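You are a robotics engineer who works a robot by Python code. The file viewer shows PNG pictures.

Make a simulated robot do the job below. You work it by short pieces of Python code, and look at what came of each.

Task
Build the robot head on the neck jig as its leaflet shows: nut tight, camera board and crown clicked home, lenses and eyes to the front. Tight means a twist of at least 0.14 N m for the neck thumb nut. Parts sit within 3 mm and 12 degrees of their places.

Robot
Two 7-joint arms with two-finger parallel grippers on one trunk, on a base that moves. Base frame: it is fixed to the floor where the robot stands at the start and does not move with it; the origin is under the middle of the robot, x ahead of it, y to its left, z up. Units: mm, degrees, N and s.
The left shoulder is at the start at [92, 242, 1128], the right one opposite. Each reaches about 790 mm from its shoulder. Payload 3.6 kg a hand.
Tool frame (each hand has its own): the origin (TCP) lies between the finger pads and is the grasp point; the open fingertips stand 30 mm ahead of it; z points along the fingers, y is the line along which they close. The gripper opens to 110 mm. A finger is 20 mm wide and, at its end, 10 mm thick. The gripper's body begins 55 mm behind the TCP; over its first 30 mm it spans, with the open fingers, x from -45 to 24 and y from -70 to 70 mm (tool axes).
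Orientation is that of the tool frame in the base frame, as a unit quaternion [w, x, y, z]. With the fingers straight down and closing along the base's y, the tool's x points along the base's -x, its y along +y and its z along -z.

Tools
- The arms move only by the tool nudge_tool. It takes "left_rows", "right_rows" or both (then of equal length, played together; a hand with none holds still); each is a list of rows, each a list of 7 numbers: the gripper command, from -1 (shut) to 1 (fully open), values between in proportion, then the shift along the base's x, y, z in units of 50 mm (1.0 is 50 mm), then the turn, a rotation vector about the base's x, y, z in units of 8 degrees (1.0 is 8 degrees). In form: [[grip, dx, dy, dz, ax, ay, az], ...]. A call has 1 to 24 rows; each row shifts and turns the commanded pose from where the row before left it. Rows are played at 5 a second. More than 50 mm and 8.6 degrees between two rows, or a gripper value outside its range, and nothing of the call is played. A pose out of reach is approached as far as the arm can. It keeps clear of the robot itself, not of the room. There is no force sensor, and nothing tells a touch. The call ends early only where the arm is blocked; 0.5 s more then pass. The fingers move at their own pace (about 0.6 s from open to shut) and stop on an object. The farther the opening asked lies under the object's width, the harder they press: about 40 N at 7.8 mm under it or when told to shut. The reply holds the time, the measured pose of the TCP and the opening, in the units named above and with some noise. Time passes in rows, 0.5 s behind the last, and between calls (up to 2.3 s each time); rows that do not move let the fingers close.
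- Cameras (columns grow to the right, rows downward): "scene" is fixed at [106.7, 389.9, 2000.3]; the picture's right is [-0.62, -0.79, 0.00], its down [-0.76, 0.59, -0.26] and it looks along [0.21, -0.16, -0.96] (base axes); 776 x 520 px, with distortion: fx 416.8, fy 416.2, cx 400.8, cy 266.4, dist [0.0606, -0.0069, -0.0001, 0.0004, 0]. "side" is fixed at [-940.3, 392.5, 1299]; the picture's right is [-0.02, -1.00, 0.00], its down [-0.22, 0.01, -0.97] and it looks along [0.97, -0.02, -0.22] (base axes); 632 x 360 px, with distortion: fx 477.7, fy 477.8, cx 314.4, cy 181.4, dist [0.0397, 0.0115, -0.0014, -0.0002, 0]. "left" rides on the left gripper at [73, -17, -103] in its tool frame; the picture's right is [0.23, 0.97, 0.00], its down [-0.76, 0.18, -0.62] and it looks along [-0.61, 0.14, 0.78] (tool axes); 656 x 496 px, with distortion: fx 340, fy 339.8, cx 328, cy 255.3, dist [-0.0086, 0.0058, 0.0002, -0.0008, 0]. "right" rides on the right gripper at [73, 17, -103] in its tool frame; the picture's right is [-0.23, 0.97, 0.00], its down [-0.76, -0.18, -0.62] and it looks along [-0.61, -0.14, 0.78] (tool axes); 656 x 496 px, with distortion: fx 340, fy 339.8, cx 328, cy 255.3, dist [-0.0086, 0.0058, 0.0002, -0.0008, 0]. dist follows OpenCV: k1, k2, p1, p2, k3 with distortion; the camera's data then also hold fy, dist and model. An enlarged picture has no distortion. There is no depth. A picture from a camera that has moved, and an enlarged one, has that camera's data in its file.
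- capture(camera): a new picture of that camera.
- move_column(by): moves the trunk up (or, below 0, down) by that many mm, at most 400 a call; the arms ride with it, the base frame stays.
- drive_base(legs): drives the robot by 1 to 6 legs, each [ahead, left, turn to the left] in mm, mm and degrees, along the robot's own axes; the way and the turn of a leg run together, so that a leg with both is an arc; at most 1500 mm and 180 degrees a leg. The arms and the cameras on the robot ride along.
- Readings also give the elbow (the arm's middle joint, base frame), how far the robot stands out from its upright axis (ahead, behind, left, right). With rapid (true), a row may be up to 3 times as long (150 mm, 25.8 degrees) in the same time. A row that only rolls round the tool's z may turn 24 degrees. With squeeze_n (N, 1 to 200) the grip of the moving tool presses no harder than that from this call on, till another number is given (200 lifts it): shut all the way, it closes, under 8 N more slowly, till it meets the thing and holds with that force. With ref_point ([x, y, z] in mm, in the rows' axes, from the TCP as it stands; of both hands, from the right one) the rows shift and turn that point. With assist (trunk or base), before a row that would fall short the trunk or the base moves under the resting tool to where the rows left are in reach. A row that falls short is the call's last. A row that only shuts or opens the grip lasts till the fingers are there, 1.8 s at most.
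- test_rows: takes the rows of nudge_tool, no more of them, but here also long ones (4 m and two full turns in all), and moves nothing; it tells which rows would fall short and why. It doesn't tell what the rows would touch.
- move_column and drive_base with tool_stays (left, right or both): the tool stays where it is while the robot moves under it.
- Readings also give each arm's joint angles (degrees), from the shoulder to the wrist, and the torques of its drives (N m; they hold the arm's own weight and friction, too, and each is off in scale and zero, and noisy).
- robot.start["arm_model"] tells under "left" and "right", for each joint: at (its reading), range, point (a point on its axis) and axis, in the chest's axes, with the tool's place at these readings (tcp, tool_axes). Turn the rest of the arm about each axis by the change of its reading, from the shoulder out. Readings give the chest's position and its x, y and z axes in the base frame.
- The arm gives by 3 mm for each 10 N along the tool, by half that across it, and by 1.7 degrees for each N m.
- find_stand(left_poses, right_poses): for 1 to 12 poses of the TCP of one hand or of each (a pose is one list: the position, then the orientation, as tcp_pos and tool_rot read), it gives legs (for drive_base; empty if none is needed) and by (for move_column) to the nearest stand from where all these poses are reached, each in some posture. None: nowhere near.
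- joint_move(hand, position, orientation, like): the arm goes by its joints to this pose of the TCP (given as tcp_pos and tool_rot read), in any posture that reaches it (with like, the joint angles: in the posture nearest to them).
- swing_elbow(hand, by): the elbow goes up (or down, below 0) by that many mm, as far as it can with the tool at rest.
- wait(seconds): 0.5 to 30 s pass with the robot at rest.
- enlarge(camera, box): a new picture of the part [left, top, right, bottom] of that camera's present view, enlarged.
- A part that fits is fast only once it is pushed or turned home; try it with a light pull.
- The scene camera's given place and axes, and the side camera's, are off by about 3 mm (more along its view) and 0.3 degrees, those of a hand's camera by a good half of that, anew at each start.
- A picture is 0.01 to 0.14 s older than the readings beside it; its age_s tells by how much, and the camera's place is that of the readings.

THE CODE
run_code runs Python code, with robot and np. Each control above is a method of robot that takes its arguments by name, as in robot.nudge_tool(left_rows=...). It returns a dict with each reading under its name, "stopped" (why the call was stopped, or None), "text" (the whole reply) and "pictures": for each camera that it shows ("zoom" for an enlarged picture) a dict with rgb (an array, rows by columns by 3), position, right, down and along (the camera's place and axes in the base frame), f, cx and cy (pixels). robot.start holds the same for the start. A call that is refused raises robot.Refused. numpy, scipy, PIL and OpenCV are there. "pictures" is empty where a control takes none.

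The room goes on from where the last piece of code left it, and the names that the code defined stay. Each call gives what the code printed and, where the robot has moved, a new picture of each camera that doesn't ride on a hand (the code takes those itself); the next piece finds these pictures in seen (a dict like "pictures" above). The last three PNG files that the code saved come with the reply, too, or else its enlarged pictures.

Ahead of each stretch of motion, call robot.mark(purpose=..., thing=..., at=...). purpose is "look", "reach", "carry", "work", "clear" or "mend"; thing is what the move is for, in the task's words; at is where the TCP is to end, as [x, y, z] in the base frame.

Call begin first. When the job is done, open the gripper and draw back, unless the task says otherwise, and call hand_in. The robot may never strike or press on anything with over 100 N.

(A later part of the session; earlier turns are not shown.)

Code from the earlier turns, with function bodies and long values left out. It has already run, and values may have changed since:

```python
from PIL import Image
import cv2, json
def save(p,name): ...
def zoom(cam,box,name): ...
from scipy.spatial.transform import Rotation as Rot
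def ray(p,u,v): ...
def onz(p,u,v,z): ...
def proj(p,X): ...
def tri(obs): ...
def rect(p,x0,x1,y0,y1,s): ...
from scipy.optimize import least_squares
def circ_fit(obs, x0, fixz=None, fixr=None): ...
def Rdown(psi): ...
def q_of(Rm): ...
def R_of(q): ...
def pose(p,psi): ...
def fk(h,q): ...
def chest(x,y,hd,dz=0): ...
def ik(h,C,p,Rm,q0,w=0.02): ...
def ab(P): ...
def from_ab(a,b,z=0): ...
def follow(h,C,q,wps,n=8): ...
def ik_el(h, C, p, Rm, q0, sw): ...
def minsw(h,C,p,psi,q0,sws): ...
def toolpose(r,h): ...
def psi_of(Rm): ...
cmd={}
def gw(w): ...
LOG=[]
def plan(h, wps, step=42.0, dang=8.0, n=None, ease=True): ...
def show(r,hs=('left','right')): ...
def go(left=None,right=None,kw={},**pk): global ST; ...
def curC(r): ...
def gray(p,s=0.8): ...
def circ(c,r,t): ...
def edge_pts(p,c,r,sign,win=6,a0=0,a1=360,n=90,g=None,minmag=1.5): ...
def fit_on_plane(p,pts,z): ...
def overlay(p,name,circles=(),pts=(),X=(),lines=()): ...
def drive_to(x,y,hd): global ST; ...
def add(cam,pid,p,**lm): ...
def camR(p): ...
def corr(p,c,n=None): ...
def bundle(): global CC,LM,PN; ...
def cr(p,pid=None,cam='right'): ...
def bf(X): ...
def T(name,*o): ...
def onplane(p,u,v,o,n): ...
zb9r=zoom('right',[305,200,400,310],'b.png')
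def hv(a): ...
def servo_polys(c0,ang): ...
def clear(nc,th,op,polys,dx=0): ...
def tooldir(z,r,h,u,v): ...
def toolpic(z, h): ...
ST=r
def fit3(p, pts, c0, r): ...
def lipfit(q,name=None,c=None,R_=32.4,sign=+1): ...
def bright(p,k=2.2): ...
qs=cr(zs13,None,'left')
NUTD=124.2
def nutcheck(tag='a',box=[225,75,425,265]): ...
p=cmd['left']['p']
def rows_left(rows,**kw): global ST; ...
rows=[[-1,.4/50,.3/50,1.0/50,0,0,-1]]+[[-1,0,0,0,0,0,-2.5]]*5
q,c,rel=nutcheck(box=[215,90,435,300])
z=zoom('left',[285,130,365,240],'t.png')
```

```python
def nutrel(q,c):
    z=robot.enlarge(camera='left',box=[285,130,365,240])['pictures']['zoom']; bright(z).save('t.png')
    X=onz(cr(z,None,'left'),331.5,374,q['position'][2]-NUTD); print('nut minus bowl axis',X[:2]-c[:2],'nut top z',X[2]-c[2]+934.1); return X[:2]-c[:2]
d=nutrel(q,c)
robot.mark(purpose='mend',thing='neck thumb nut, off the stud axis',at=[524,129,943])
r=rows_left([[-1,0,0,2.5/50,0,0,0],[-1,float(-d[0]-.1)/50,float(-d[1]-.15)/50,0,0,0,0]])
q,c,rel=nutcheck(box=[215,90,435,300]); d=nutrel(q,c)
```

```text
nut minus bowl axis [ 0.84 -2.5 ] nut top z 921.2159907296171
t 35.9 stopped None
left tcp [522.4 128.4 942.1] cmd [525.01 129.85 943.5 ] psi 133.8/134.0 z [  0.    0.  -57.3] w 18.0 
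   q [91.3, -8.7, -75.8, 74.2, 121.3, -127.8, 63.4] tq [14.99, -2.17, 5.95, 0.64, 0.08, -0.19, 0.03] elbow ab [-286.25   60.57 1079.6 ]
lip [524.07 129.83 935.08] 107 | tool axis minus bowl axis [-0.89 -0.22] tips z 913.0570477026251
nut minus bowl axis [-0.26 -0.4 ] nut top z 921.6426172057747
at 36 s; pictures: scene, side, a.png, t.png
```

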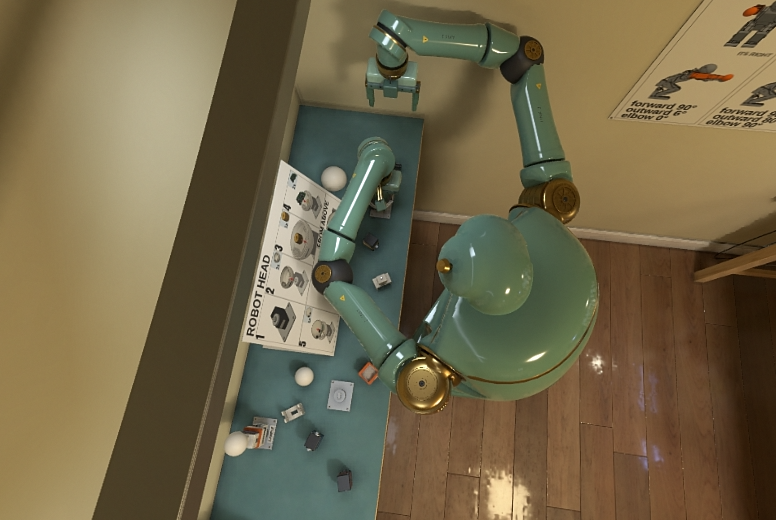

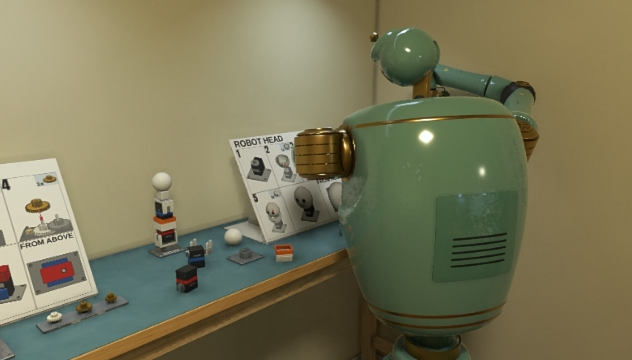

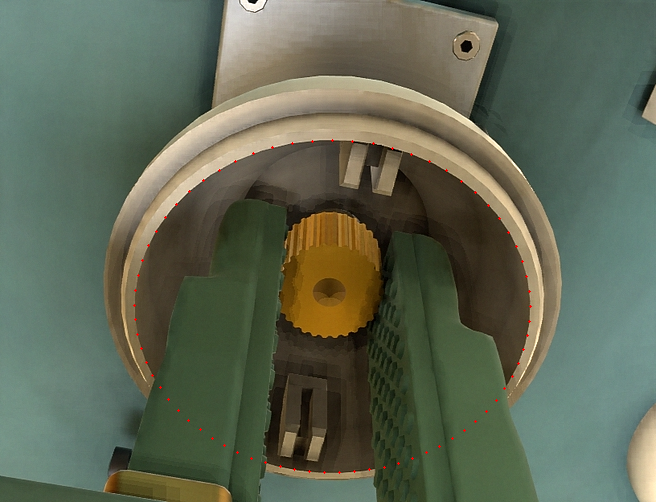

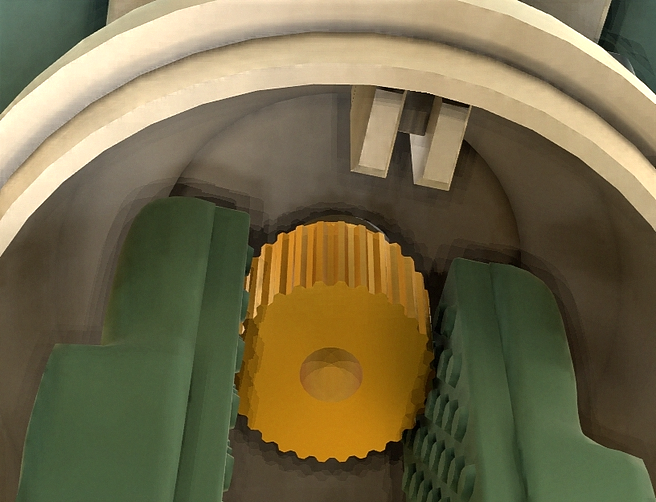

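```python
robot.mark(purpose='work',thing='neck thumb nut',at=[525,130,938])
r=rows_left([[-1,.2/50,.2/50,-2.0/50,0,0,0],[-1,0,0,-.8/50,0,0,-1],[-1,0,0,0,0,0,-2],[-1,0,0,0,0,0,-2],[-1,0,0,0,0,0,-2]])
q,c,rel=nutcheck(box=[215,90,435,300]); d=nutrel(q,c)
```

```text
t 37.5 stopped None
left tcp [523.6 130.6 940.4] cmd [525.21 130.05 940.7 ] psi 78.1/78.0 z [ -0.03  -0.32 -57.3 ] w 17.7 
   q [85.3, -10.3, -68.6, 74.2, 119.3, -137.7, 11.8] tq [14.34, -2.1, 5.34, 1.58, -0.05, -0.44, 0.05] elbow ab [-283.62   50.28 1054.5 ]
lip [524.32 129.79 934.84] 95 | tool axis minus bowl axis [-0.27 -0.01] tips z 910.6229688194725
nut minus bowl axis [-0.06 -0.84] nut top z 918.9841084741106
at 38 s; pictures: scene, side, a.png, t.png
```

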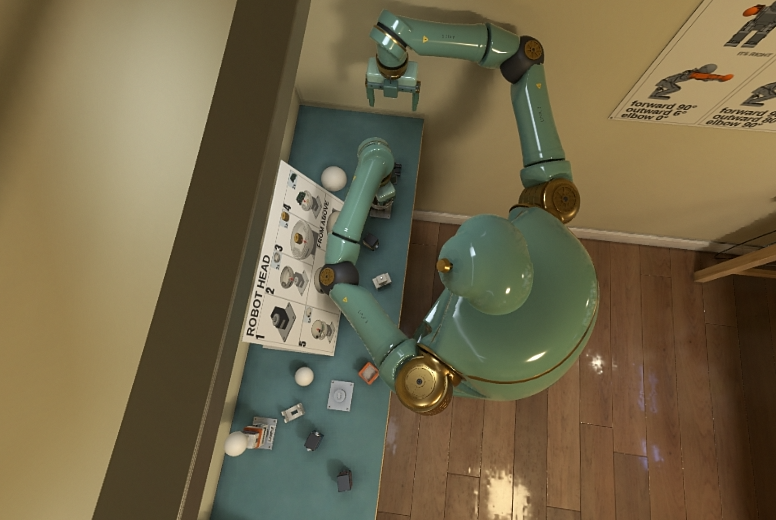

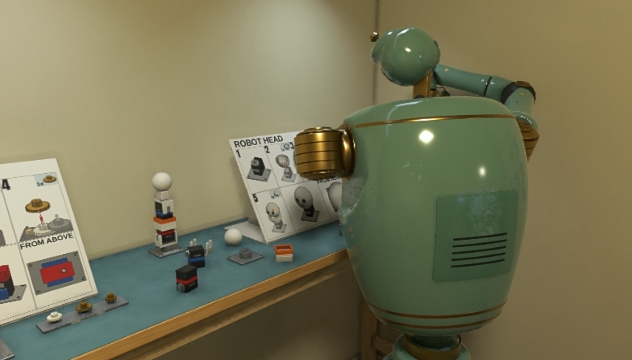

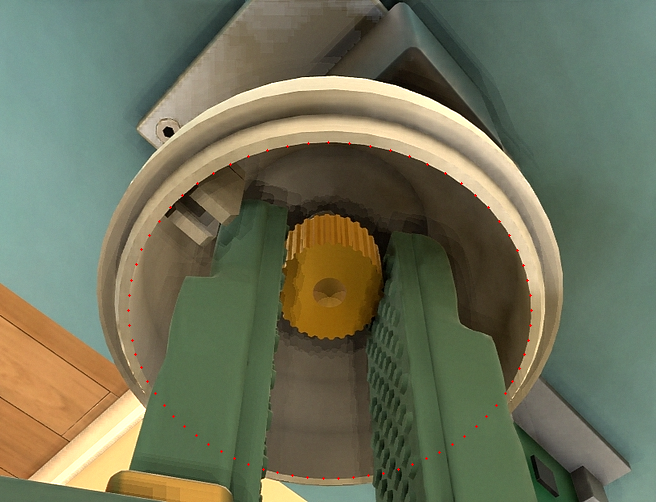

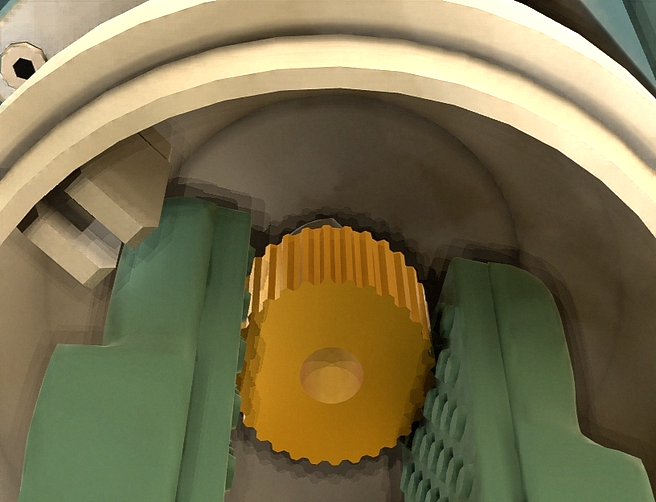

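```python
r=rows_left([[-1,0,0,-1.5/50,0,0,-1],[-1,0,0,0,0,0,-2.5],[-1,0,0,0,0,0,-2.5],[-1,0,0,0,0,0,-2.5],[-1,0,0,0,0,0,-2.5]])
q,c,rel=nutcheck(box=[215,90,435,300]); d=nutrel(q,c)
```

```text
t 38.9 stopped None
left tcp [523.5 129.9 939.4] cmd [525.21 130.05 939.2 ] psi 349.7/350.0 z [  0.32  -0.26 -57.3 ] w 17.7 
   q [84.1, -10.4, -67.4, 74.7, 118.5, -139.1, -75.8] tq [13.65, -1.19, 5.4, 1.92, 0.04, -0.64, -0.03] elbow ab [-283.67   46.6  1049.5 ]
lip [525.49 128.28 936.1 ] 108 | tool axis minus bowl axis [-0.87  0.6 ] tips z 909.6088841121099
nut minus bowl axis [-1.28  0.27] nut top z 918.4315717082281
at 39 s; pictures: scene, side, a.png, t.png
```

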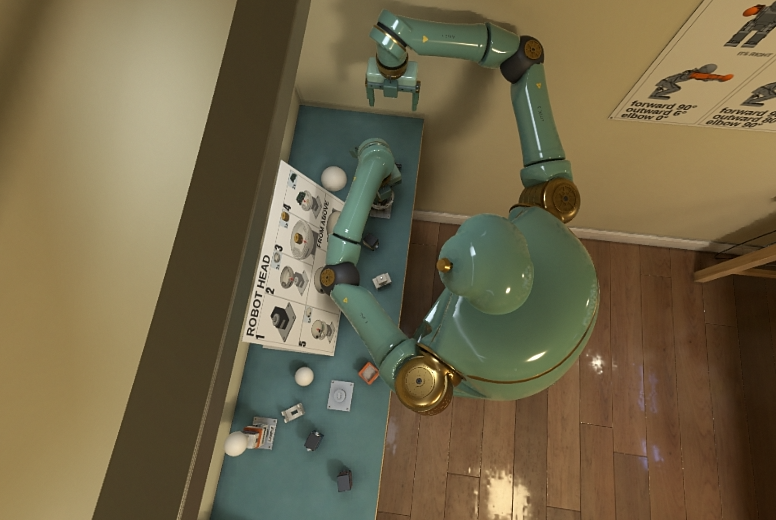

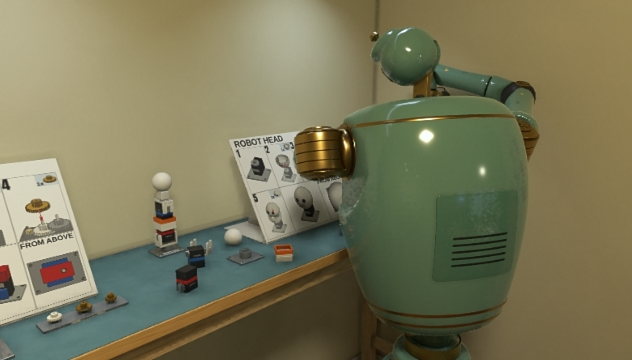

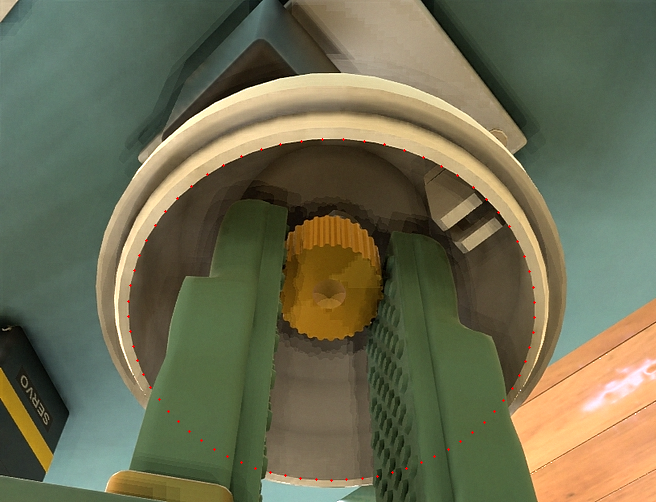

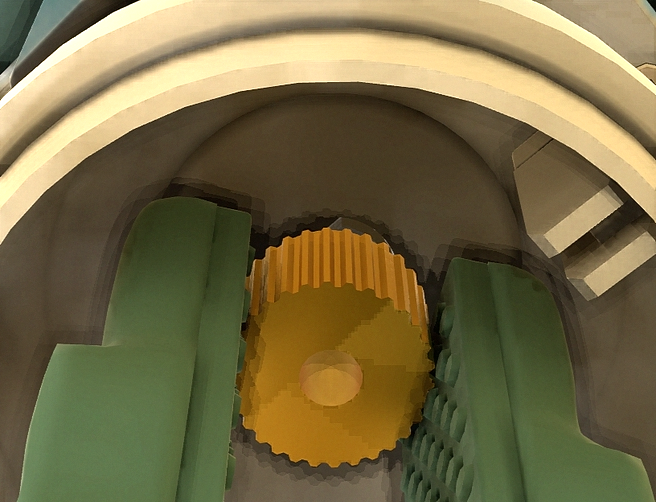

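```python
za=zoom('right',[305,200,400,310],'t.png')
im=np.hstack([np.array(bright(zb9r,1.3))[:,130:530],np.array(bright(za,1.8))[:,130:530]]); Image.fromarray(im).save('a.png')
zb=zoom('left',[295,165,360,240],'t.png'); bright(zb).save('b.png')
zc=zoom('scene',[356,180,402,226],'c.png')
```

```text
at 39 s; pictures: t.png, b.png, c.png
```

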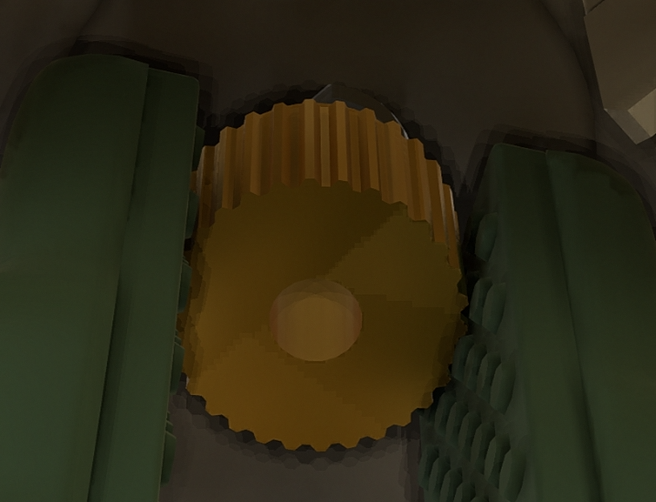

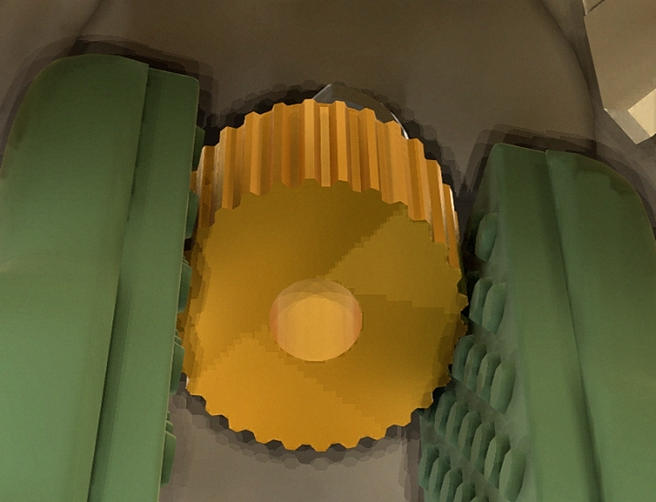

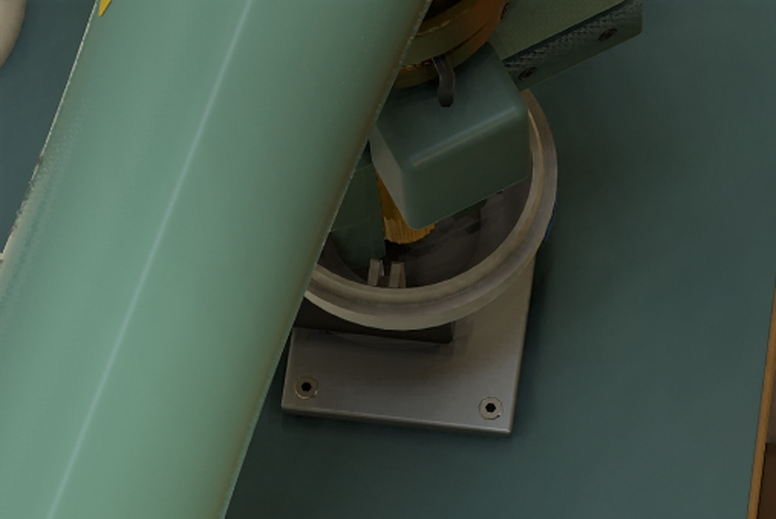

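```python
qb=cr(zb,None,'left'); off=c-np.array([0,0,934.1])
print('hole corner',onz(qb,331,84,901.4+off[2])-off, 'hole edge',onz(qb,408,137,901.4+off[2])-off,onz(qb,378,99,901.4+off[2])-off)
def nutpose(qq,top,bot,ctr,x0):
    t=np.linspace(0,2*np.pi,720)
    def model(x):
        Rm=Rot.from_rotvec(np.radians([x[3],x[4],0])).as_matrix()
        Ct=circ([0,0,0],9.6,t)@Rm.T+x[:3]; Cb=circ([0,0,-12],9.6,t)@Rm.T+x[:3]
        return proj(qq,Ct),proj(qq,Cb),proj(qq,x[:3])[0]
    def dist(uv,a):
        i=np.linalg.norm(uv-a,axis=1).argmin(); tg=uv[(i+1)%719]-uv[i-1]; n=np.array([tg[1],-tg[0]]);return (a-uv[i])@n/np.linalg.norm(n)
    def res(x):
        A,B,C_=model(x); return np.r_[[dist(A,np.array(a,float)) for a in top],[dist(B,np.array(a,float)) for a in bot],C_-ctr]
    s=least_squares(res,x0,diff_step=1e-6,x_scale=1.0); return s.x,np.abs(s.fun).max()
top=[(319,451),(367,446),(275,447),(234,431),(410,424),(446,386),(468,316),(343,181),(301,180),(256,194),(400,202),(186,378)]
bot=[(309,99),(341,101),(368,108),(278,103),(252,113),(228,127),(395,121),(418,139),(207,146)]
x,e=nutpose(qb,top,bot,np.array([317,320.]),np.r_[off+[0,0,918.5],0.5,0.5]); print('now',x[:3]-off,x[3:],e)
top=[(331,461),(331,281),(435,368),(234,372),(269,445),(400,441),(272,299),(391,297)]
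bot=[(331,220),(300,224),(362,223),(270,241),(398,243)]
x,e=nutpose(qs,top,bot,np.array([331.5,374.]),np.r_[525.5,131,961.7,.5,.5]); print('hover',x,e, qs['position'][2]-x[2])
```

```text
hole corner [  6.42  -0.32 901.4 ] hole edge [  2.77  -5.76 901.4 ] [  5.48  -3.54 901.4 ]
now [ -0.92   0.25 919.81] [0.36 2.53] 4.070469050893997
hover [525.21 130.56 962.75  -0.39  -0.62] 4.928230204755977 122.77228696876693
at 39 s; pictures: none, as the robot has not moved
```

```python
r=rows_left([[-1,.8/50,-.3/50,-1.0/50,0,0,-1],[-1,0,0,0,0,0,-2.5],[-1,0,0,0,0,0,-2.5],[-1,0,0,0,0,0,-2.5]])
q,c,rel=nutcheck(box=[215,90,435,300]); d=nutrel(q,c)
```

```text
t 40.2 stopped None
left tcp [524.3 129.2 938.3] cmd [526.01 129.75 938.2 ] psi 281.8/282.0 z [  0.02  -0.16 -57.3 ] w 17.7 
   q [84.2, -10.6, -67.6, 74.1, 118.4, -138.8, -144.1] tq [14.31, -0.75, 5.79, 1.16, -0.32, -0.84, -0.01] elbow ab [-278.94   45.62 1048.5 ]
lip [525.78 129.15 935.18] 96 | tool axis minus bowl axis [-0.19  0.63] tips z 907.9279857567585
nut minus bowl axis [-0.62  0.99] nut top z 916.6505146941668
at 40 s; pictures: scene, side, a.png, t.png
```

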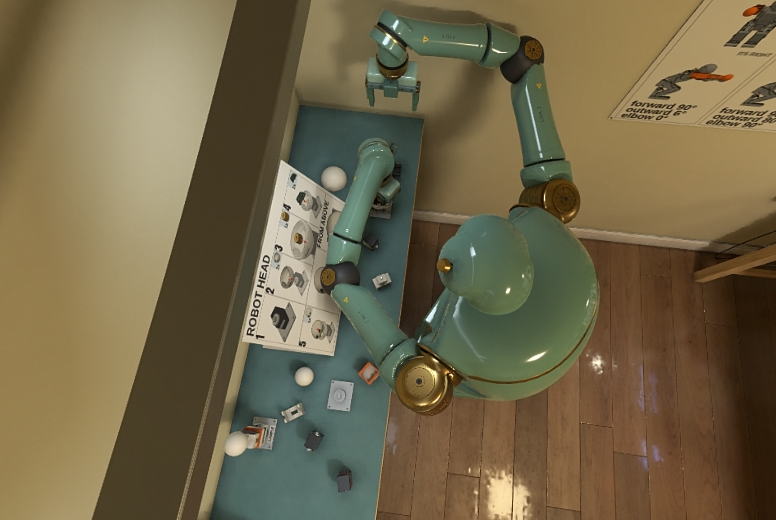

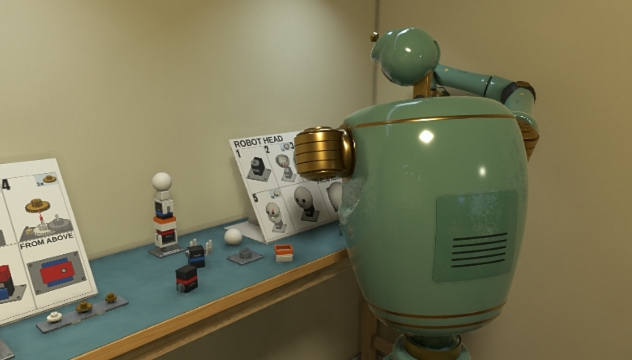

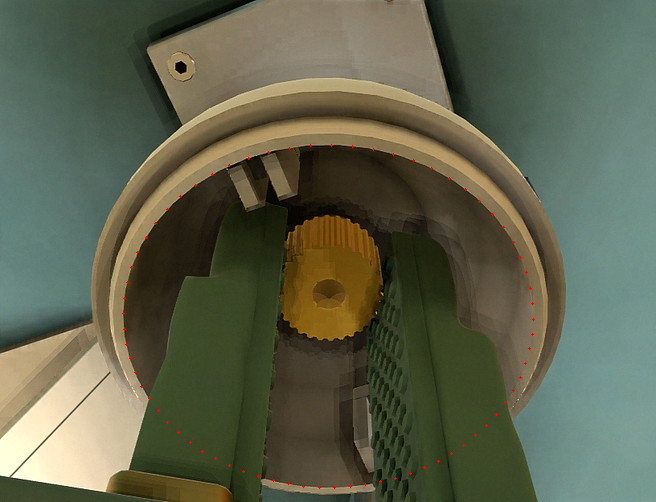

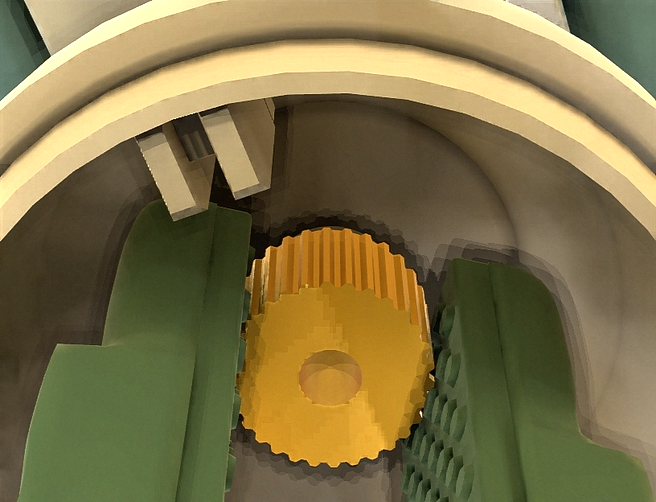

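```python
r=rows_left([[-1,.4/50,-.6/50,-1.3/50,0,0,0],[-1,0,0,-1.2/50,0,0,-1],[-1,0,0,0,0,0,-1]])
q,c,rel=nutcheck(box=[215,90,435,300]); d=nutrel(q,c)
```

```text
t 41.2 stopped None
left tcp [525.2 129.9 937.3] cmd [526.41 129.15 935.7 ] psi 266.0/266.0 z [ -0.09  -0.24 -57.3 ] w 17.7 
   q [82.3, -11.5, -65.3, 73.8, 118.1, -142.4, -158.5] tq [12.68, -3.63, 4.8, 1.31, -0.18, -0.23, -0.02] elbow ab [-279.94   44.79 1042.6 ]
lip [523.68 126.88 934.94] 98 | tool axis minus bowl axis [-0.1   0.82] tips z 907.2044207159328
nut minus bowl axis [-0.39  1.23] nut top z 915.9840277011672
at 41 s; pictures: scene, side, a.png, t.png
```

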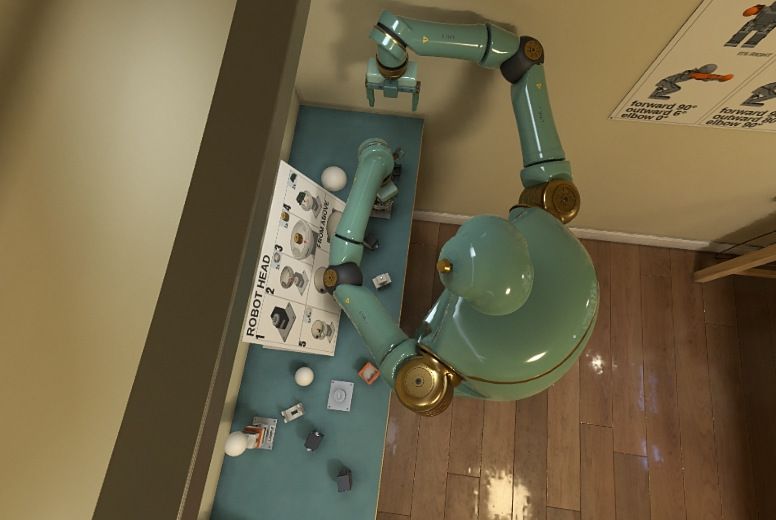

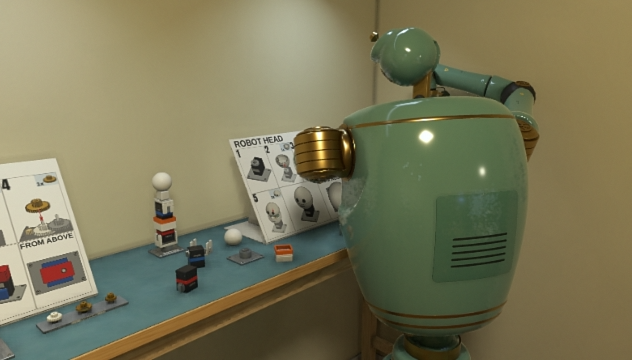

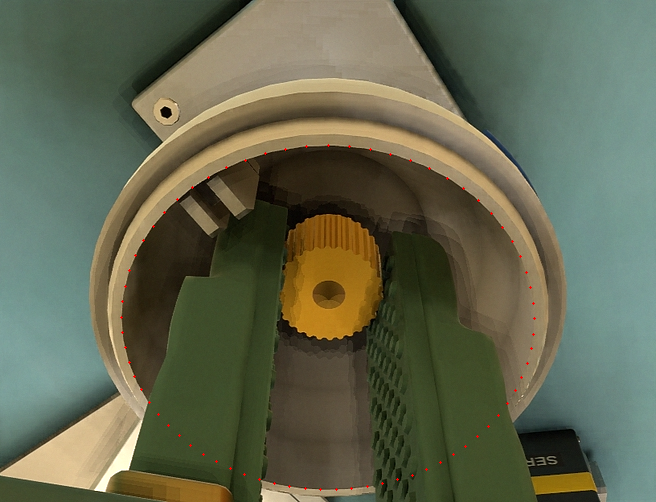

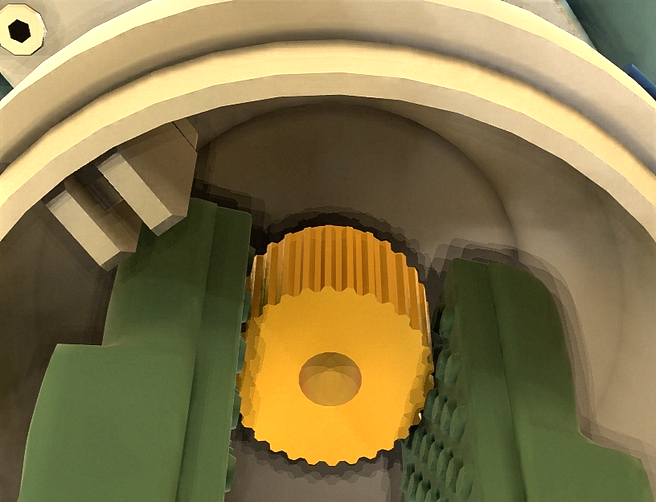

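```python
def back_rows(dpsi,dz_end,dxy=(0,0),op=25.5,lift=28.,first=2.2):
    g=gw(op); n=int(np.ceil(dpsi/24.5))+1
    ang=np.r_[6.,np.full(n-2,(dpsi-12)/(n-2)),6.]
    if ang.max()>25.5: n+=1; ang=np.r_[6.,np.full(n-2,(dpsi-12)/(n-2)),6.]
    dz=np.zeros(n); dz[:3]=np.array([.4,.35,.25])*lift
    down=-(lift+first)+dz_end; dz[-4:]=np.array([.2,.35,.3,.15])*down
    rows=[[-1,0,0,first/50,0,0,0],[g,0,0,0,0,0,0]]
    for i in range(n): rows.append([g,dxy[0]/50*(i==4),dxy[1]/50*(i==4),float(dz[i]/50),0,0,float(ang[i]/8)])
    return rows
rows=back_rows(274,4.0,(-.6,0.2))
print(np.cumsum(np.array(rows)[:,[3,6]]*[50,8],0)+[cmd['left']['p'][2]-30.4,cmd['left']['psi']])
print(robot.test_rows(left_rows=rows)['text'])
```

```text
[[907.5  -94.  ]
 [907.5  -94.  ]
 [918.7  -88.  ]
 [928.5  -64.18]
 [935.5  -40.36]
 [935.5  -16.55]
 [935.5    7.27]
 [935.5   31.09]
 [935.5   54.91]
 [935.5   78.73]
 [935.5  102.55]
 [930.26 126.36]
 [921.09 150.18]
 [913.23 174.  ]
 [909.3  180.  ]]
every row is in reach
at 41 s; pictures: scene, side
```

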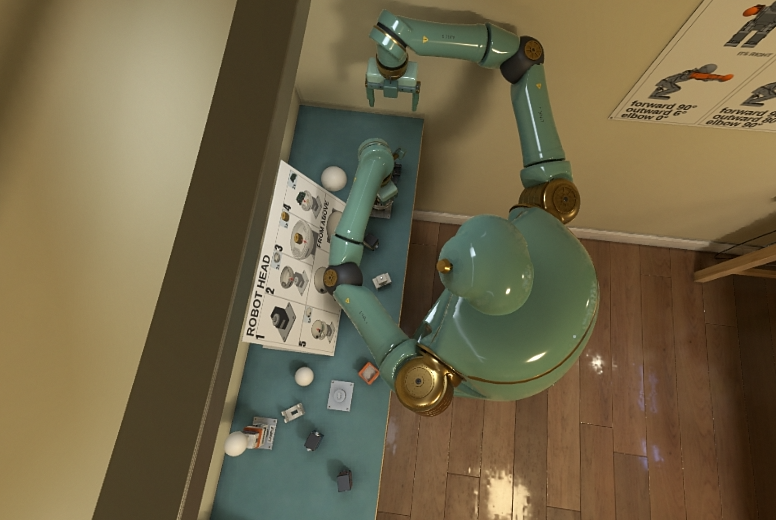

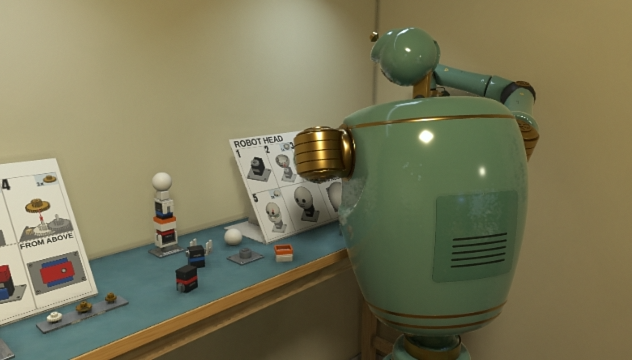

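```python
rows=back_rows(274,8.5,(-.6,0.2))
r=rows_left(rows,rapid=True)
q,c,rel=nutcheck(box=[215,90,435,300]); zb=zoom('left',[290,150,365,235],'t.png'); bright(zb).save('t.png')
```

```text
t 44.7 stopped None
left tcp [523.6 127.8 944.5] cmd [525.81 129.35 944.2 ] psi 179.8/180.0 z [ -0.11   0.23 -57.3 ] w 25.7 
   q [119.7, -10.9, -111.6, 73.8, 140.0, -86.2, 86.1] tq [14.34, 3.29, 5.82, -2.9, 0.02, -0.24, -0.03] elbow ab [-282.68   46.59 1209.6 ]
lip [523.27 128.74 935.32] 103 | tool axis minus bowl axis [-0.03 -0.97] tips z 914.053396133014
at 45 s; pictures: scene, side, a.png, t.png
```

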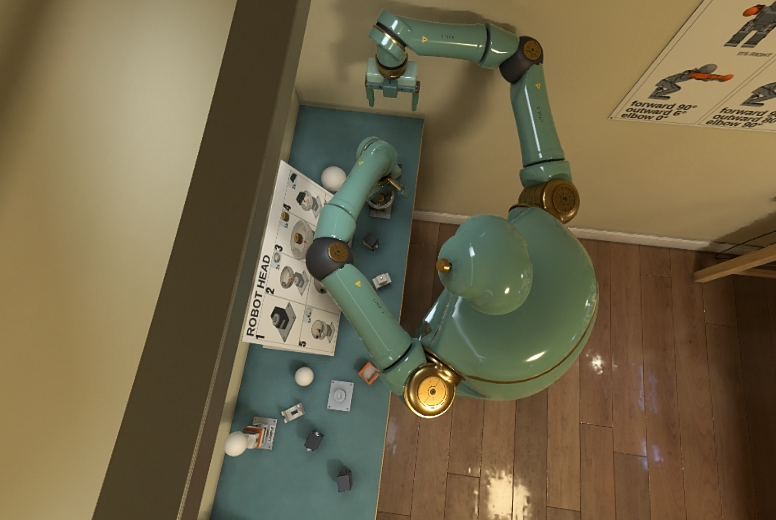

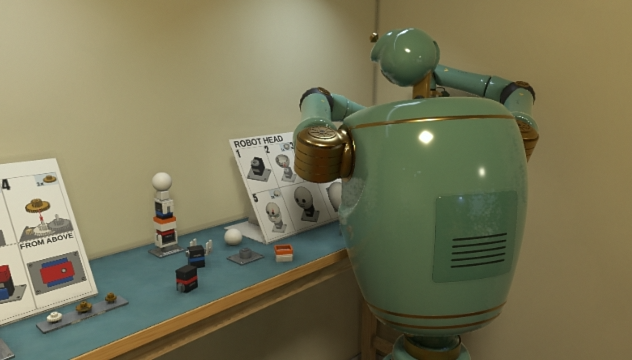

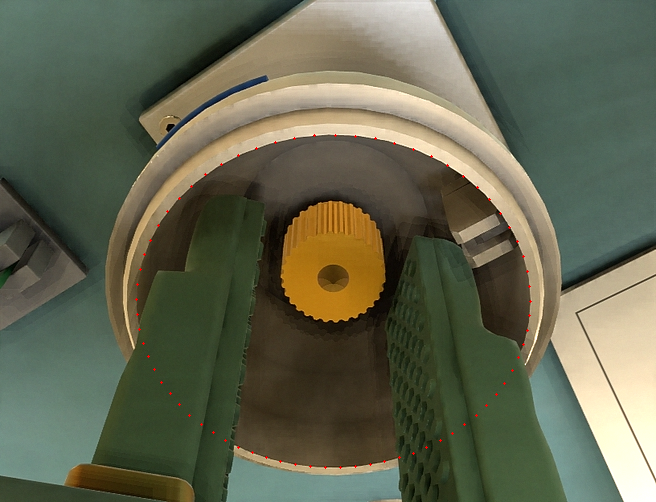

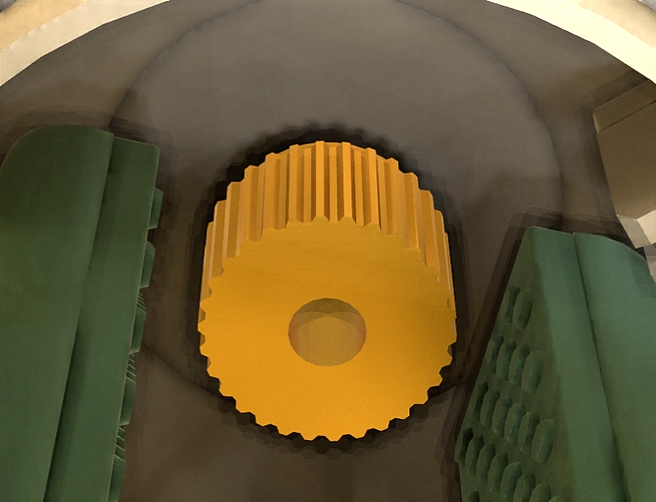

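```python
def nutheight(zb,c,guess=917.):
    qb=cr(zb,None,'left'); off=c-np.array([0,0,934.1])
    rgb=zb['rgb'].astype(float); m=((rgb[...,0]-rgb[...,2])/(rgb.sum(2)+1)>0.36).astype(np.uint8)
    m=cv2.morphologyEx(m,cv2.MORPH_CLOSE,np.ones((5,5),np.uint8))
    n,lab,st,_=cv2.connectedComponentsWithStats(m); u0,v0=proj(qb,off+[0,0,guess])[0].astype(int); k=lab[v0+55,u0]
    ys,xs=np.nonzero(lab==k); cx=(xs.min()+xs.max())/2
    sel=np.abs(xs-u0)<40; vb=ys[sel].max()+.5; vt=ys[sel].min()-.5
    dirn=qb['position'][:2]-off[:2]; dirn/=np.linalg.norm(dirn)
    def zat(u,v,rad):
        o,d=ray(qb,u,v); s=(rad-(o[:2]-off[:2])@dirn)/(d[:2]@dirn); return (o+s*d)[2]-off[2]
    print('top z by far edge %.2f, knurl bottom z by near edge %.2f'%(zat(u0,vb,-9.6),zat(u0,vt,9.6)),'u',xs.min(),xs.max(),u0)
    return zat
zat=nutheight(zb,c); print('bore centre',zat(327.5,332,0))
qb=cr(zb,None,'left'); off=c-np.array([0,0,934.1])
for zt in [915,916,917,918]: print(zt,fit_on_plane(qb,[(198,325),(457,322),(320,441),(347,439),(321,216),(346,217)],zt+off[2])[0]-[off[0],off[1],0])
```

```text
top z by far edge 919.39, knurl bottom z by near edge 906.45 u 196 503 326
bore centre 918.5594193414738
915 [2.08 0.56 9.75]
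916 [1.51 0.42 9.67]
917 [0.94 0.29 9.6 ]
918 [0.37 0.15 9.53]
at 45 s; pictures: none, as the robot has not moved
```

```python
def turn_rows(dpsi,press=1.0,pre=None,op=25.5):
    rows=[]
    if pre is not None: rows.append([gw(op),pre[0]/50,pre[1]/50,pre[2]/50,0,0,0])
    rows.append([-1,0,0,0,0,0,0])
    rows.append([-1,0,0,-press/50,0,0,-1.0]); n=int(np.ceil((dpsi-8)/23.5)); a=(dpsi-8)/n
    rows+=[[-1,0,0,0,0,0,float(-a/8)] for _ in range(n)]
    return rows
rows=turn_rows(272,1.3,pre=(0,.8,-4.3)); print(robot.test_rows(left_rows=rows)['text'])
r=rows_left(rows,squeeze_n=15)
q,c,rel=nutcheck(box=[215,90,435,300]); zb=zoom('left',[290,150,365,235],'t.png'); bright(zb).save('t.png'); zat=nutheight(zb,c)
```

```text
every row is in reach
t 49.6 stopped None
left tcp [523.  130.7 939.5] cmd [525.81 130.15 938.6 ] psi 268.1/268.0 z [  0.16  -0.   -57.3 ] w 17.5 
   q [83.7, -10.8, -66.8, 74.3, 118.7, -140.7, -156.8] tq [13.19, -3.49, 4.56, 2.11, 0.38, 0.08, 0.05] elbow ab [-280.99   45.72 1046.8 ]
lip [524.84 128.05 935.72] 101 | tool axis minus bowl axis [-0.5   1.98] tips z 909.863712527782
top z by far edge 918.60, knurl bottom z by near edge 904.74 u 195 459 313
at 50 s; pictures: scene, side, a.png, t.png
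```

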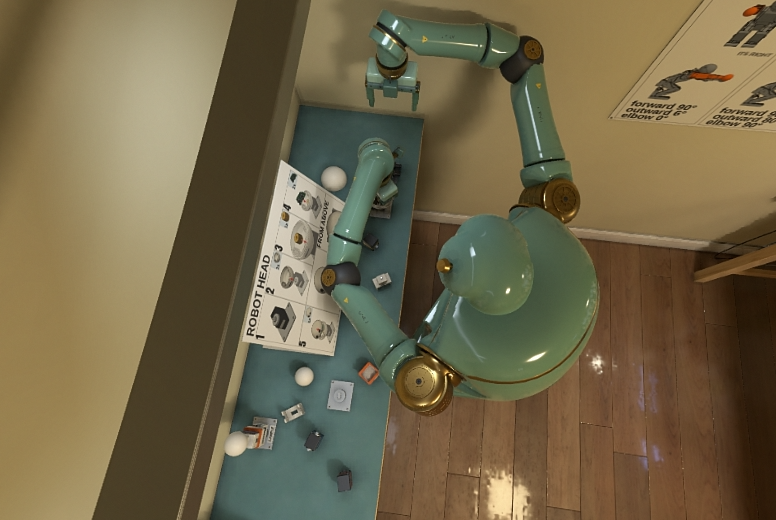

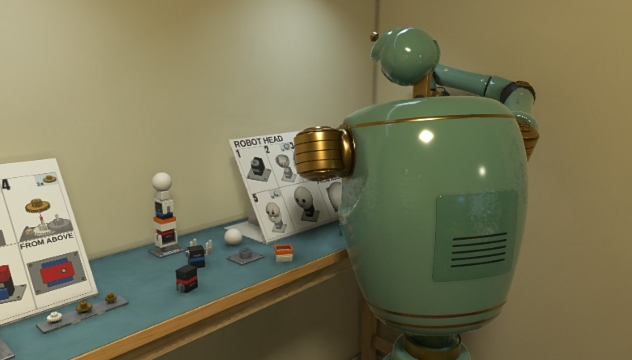

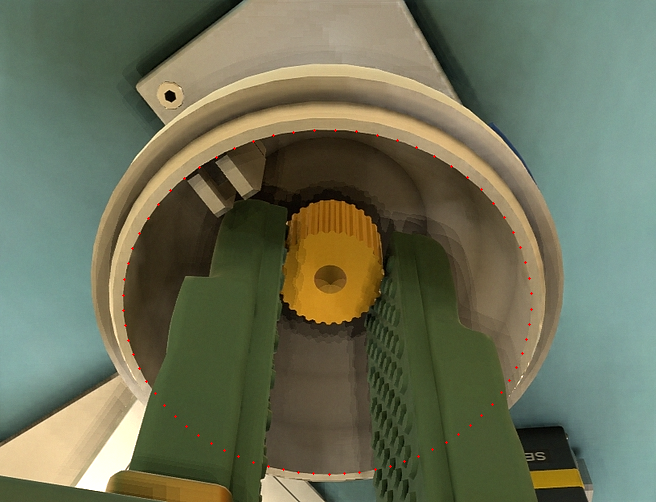

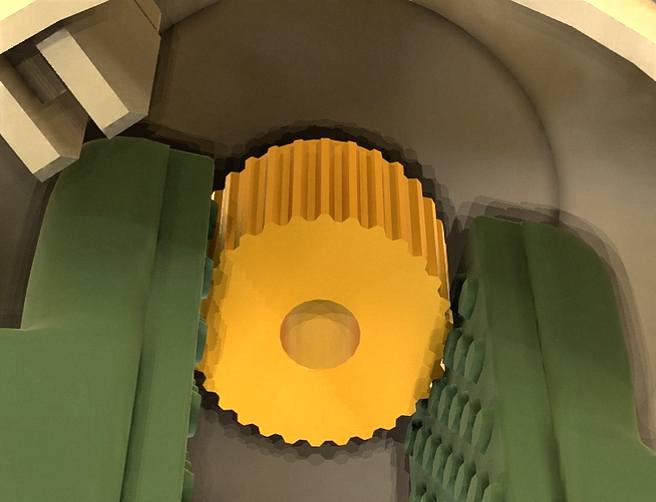

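```python
print('bore centre',zat(320,334,0))
rows=back_rows(272,0.7,(0,0),first=1.6,lift=26.5)
r=rows_left(rows,rapid=True)
q,c,rel=nutcheck(box=[215,90,435,300]); zb=zoom('left',[290,150,365,235],'t.png'); bright(zb).save('t.png'); zat=nutheight(zb,c)
```

```text
bore centre 918.5053402887368
t 53.3 stopped None
left tcp [523.6 131.2 939. ] cmd [525.81 130.15 939.3 ] psi 180.0/180.0 z [  0.34  -0.11 -57.3 ] w 25.4 
   q [119.3, -10.3, -111.5, 74.6, 138.8, -85.5, 86.4] tq [13.56, 1.98, 5.34, -3.05, 0.08, -0.2, 0.03] elbow ab [-283.5    48.86 1210.  ]
lip [523.66 128.56 934.98] 106 | tool axis minus bowl axis [-0.    0.99] tips z 909.227719874043
top z by far edge 918.53, knurl bottom z by near edge 906.45 u 153 439 301
at 53 s; pictures: scene, side, a.png, t.png
```

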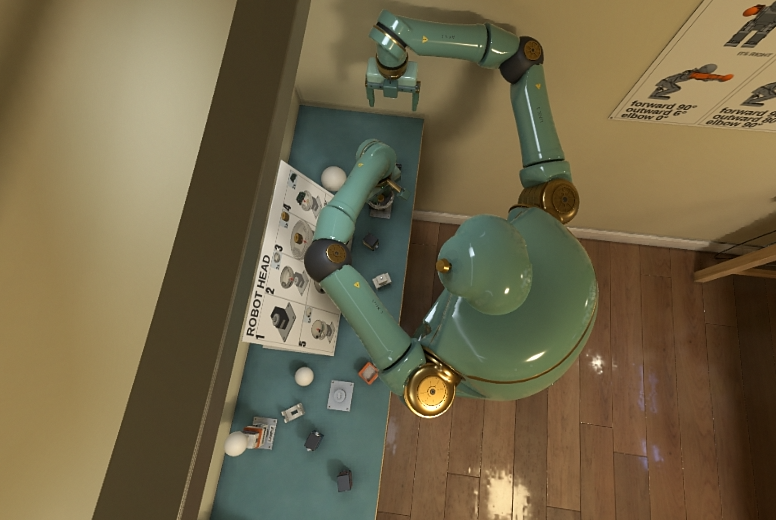

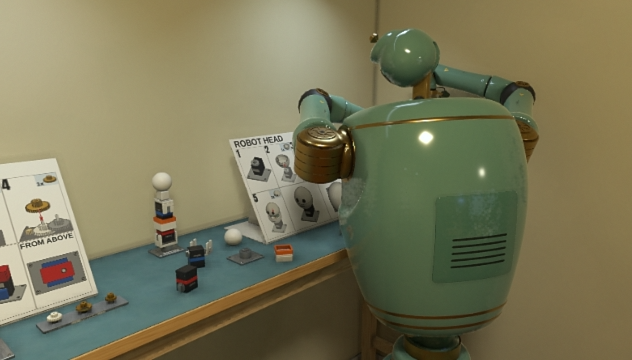

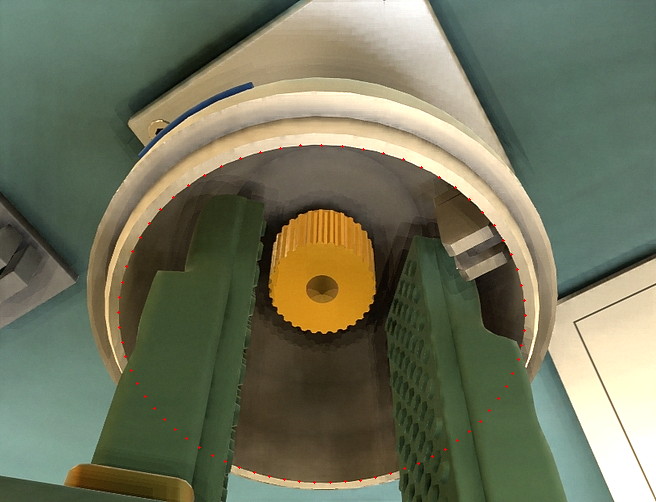

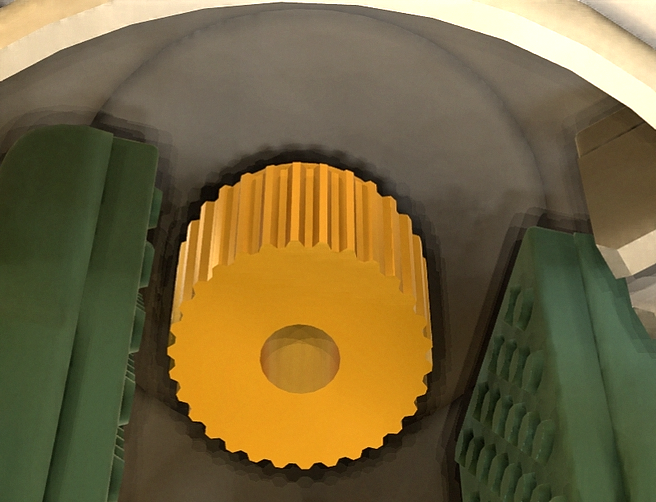

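```python
print('bore centre',zat(300,358.5,0))
rows=turn_rows(100,2.4,pre=(0,-.8,0.3))
r=rows_left(rows,squeeze_n=20)
q,c,rel=nutcheck(box=[215,90,435,300]); zb=zoom('left',[290,150,365,235],'t.png'); bright(zb).save('t.png'); zat=nutheight(zb,c)
```

```text
bore centre 918.4085177227869
t 55.6 stopped None
left tcp [523.9 131.3 938.7] cmd [525.81 129.35 937.2 ] psi 80.0/80.0 z [  0.4   -0.12 -57.3 ] w 17.9 
   q [105.0, -7.1, -93.3, 74.8, 127.0, -105.5, -1.2] tq [12.49, -0.53, 5.68, -0.7, 0.25, -0.22, -0.04] elbow ab [-292.24   67.57 1140.8 ]
lip [525.15 129.99 935.28] 96 | tool axis minus bowl axis [-0.01  0.36] tips z 908.9053587021402
top z by far edge 918.64, knurl bottom z by near edge 906.95 u 191 464 312
at 56 s; pictures: scene, side, a.png, t.png
```

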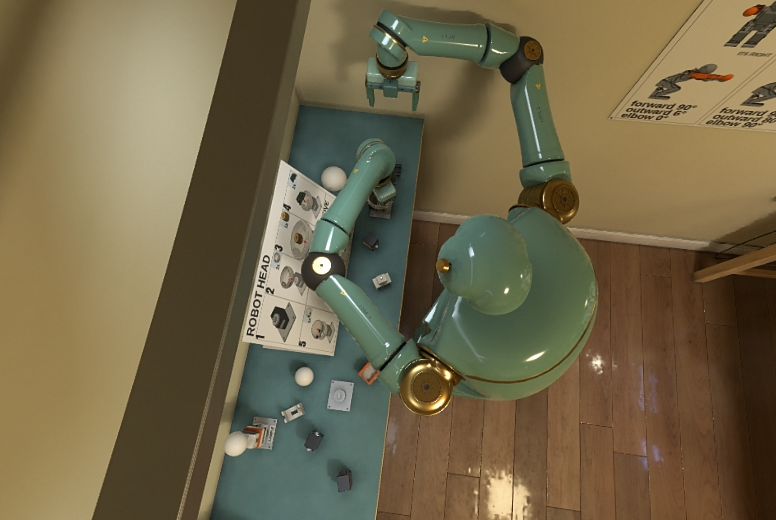

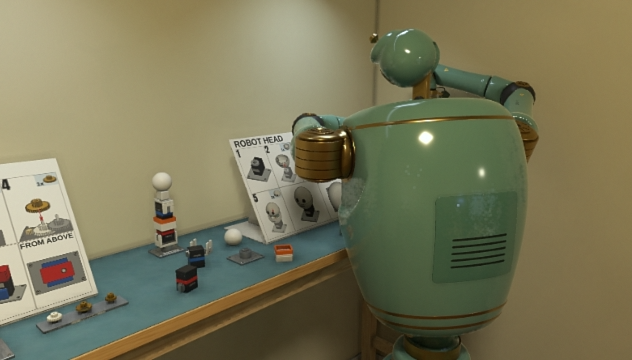

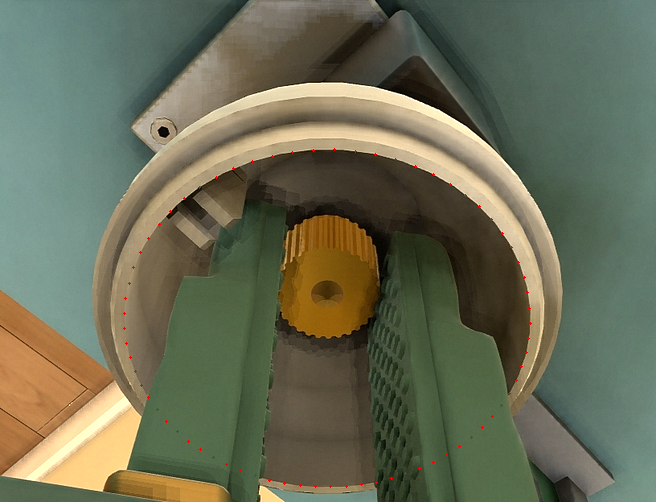

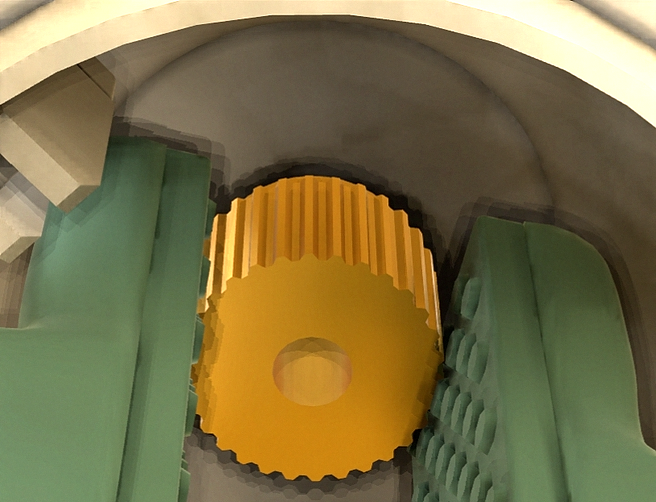

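```python
print('bore centre',zat(313,371.5,0))
rows=[[-1,0,-.3/50,-.3/50,0,0,-1.0]]+[[-1,0,0,0,0,0,-164/7/8]]*7
r=rows_left(rows)
q,c,rel=nutcheck(box=[215,90,435,300]); zb=zoom('left',[290,150,365,235],'t.png'); bright(zb).save('t.png'); zat=nutheight(zb,c)
```

```text
bore centre 918.7504350379594
t 57.6 stopped None
left tcp [524.2 128.2 938.1] cmd [525.81 129.05 936.9 ] psi 268.2/268.0 z [ -0.08  -0.08 -57.3 ] w 17.9 
   q [83.9, -11.3, -66.4, 73.8, 119.1, -141.1, -156.3] tq [12.71, -0.61, 4.83, 1.17, -0.4, -0.71, -0.04] elbow ab [-279.46   43.86 1044.5 ]
lip [525.4  128.52 933.92] 95 | tool axis minus bowl axis [-0.18 -0.42] tips z 908.3644891389683
top z by far edge 917.89, knurl bottom z by near edge 904.00 u 191 447 310
at 58 s; pictures: scene, side, a.png, t.png
```

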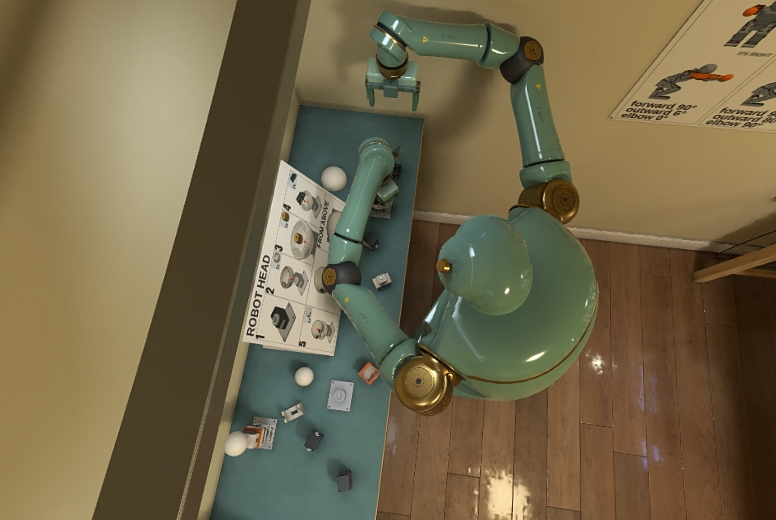

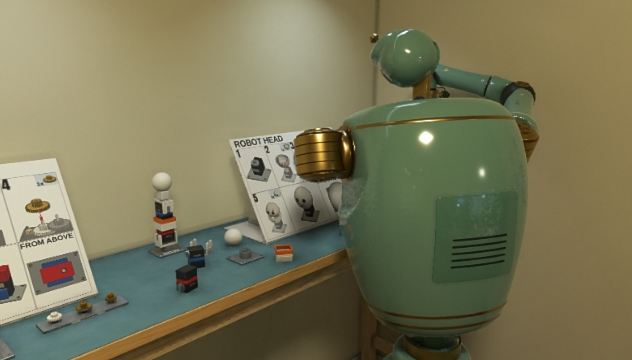

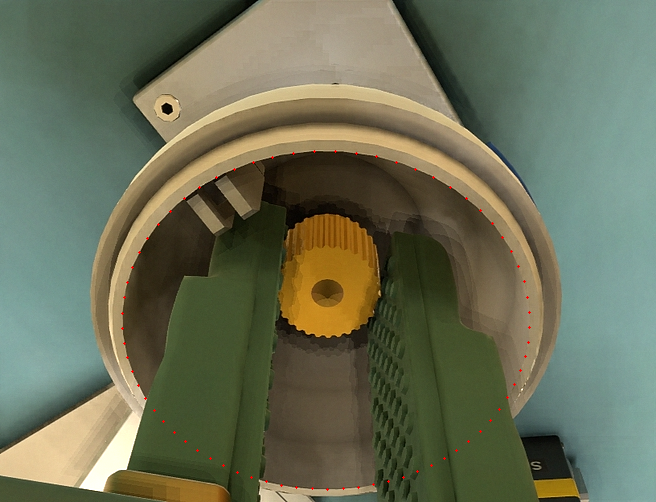

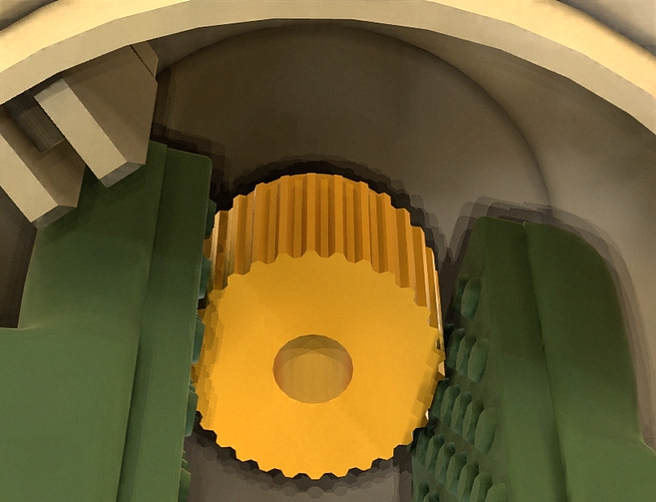

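```python
print('bore centre',zat(313,369,0))
rows=back_rows(272,2.3,(0,0.2),first=1.6,lift=27.5)
r=rows_left(rows,rapid=True)
q,c,rel=nutcheck(box=[215,90,435,300]); zb=zoom('left',[290,150,365,235],'t.png'); bright(zb).save('t.png'); zat=nutheight(zb,c)
```

```text
bore centre 917.798210983509
t 62.0 stopped None
left tcp [523.6 130.1 941.1] cmd [525.81 129.25 939.2 ] psi 180.1/180.0 z [  0.11   0.11 -57.3 ] w 25.0 
   q [119.0, -10.4, -111.5, 74.3, 139.0, -85.7, 86.4] tq [14.22, 2.87, 5.66, -2.98, 0.03, -0.18, -0.01] elbow ab [-286.47   48.62 1209.8 ]
lip [523.33 128.96 934.72] 105 | tool axis minus bowl axis [0.09 0.62] tips z 910.8315015577203
top z by far edge 918.01, knurl bottom z by near edge 906.02 u 170 435 306
at 62 s; pictures: scene, side, a.png, t.png
```

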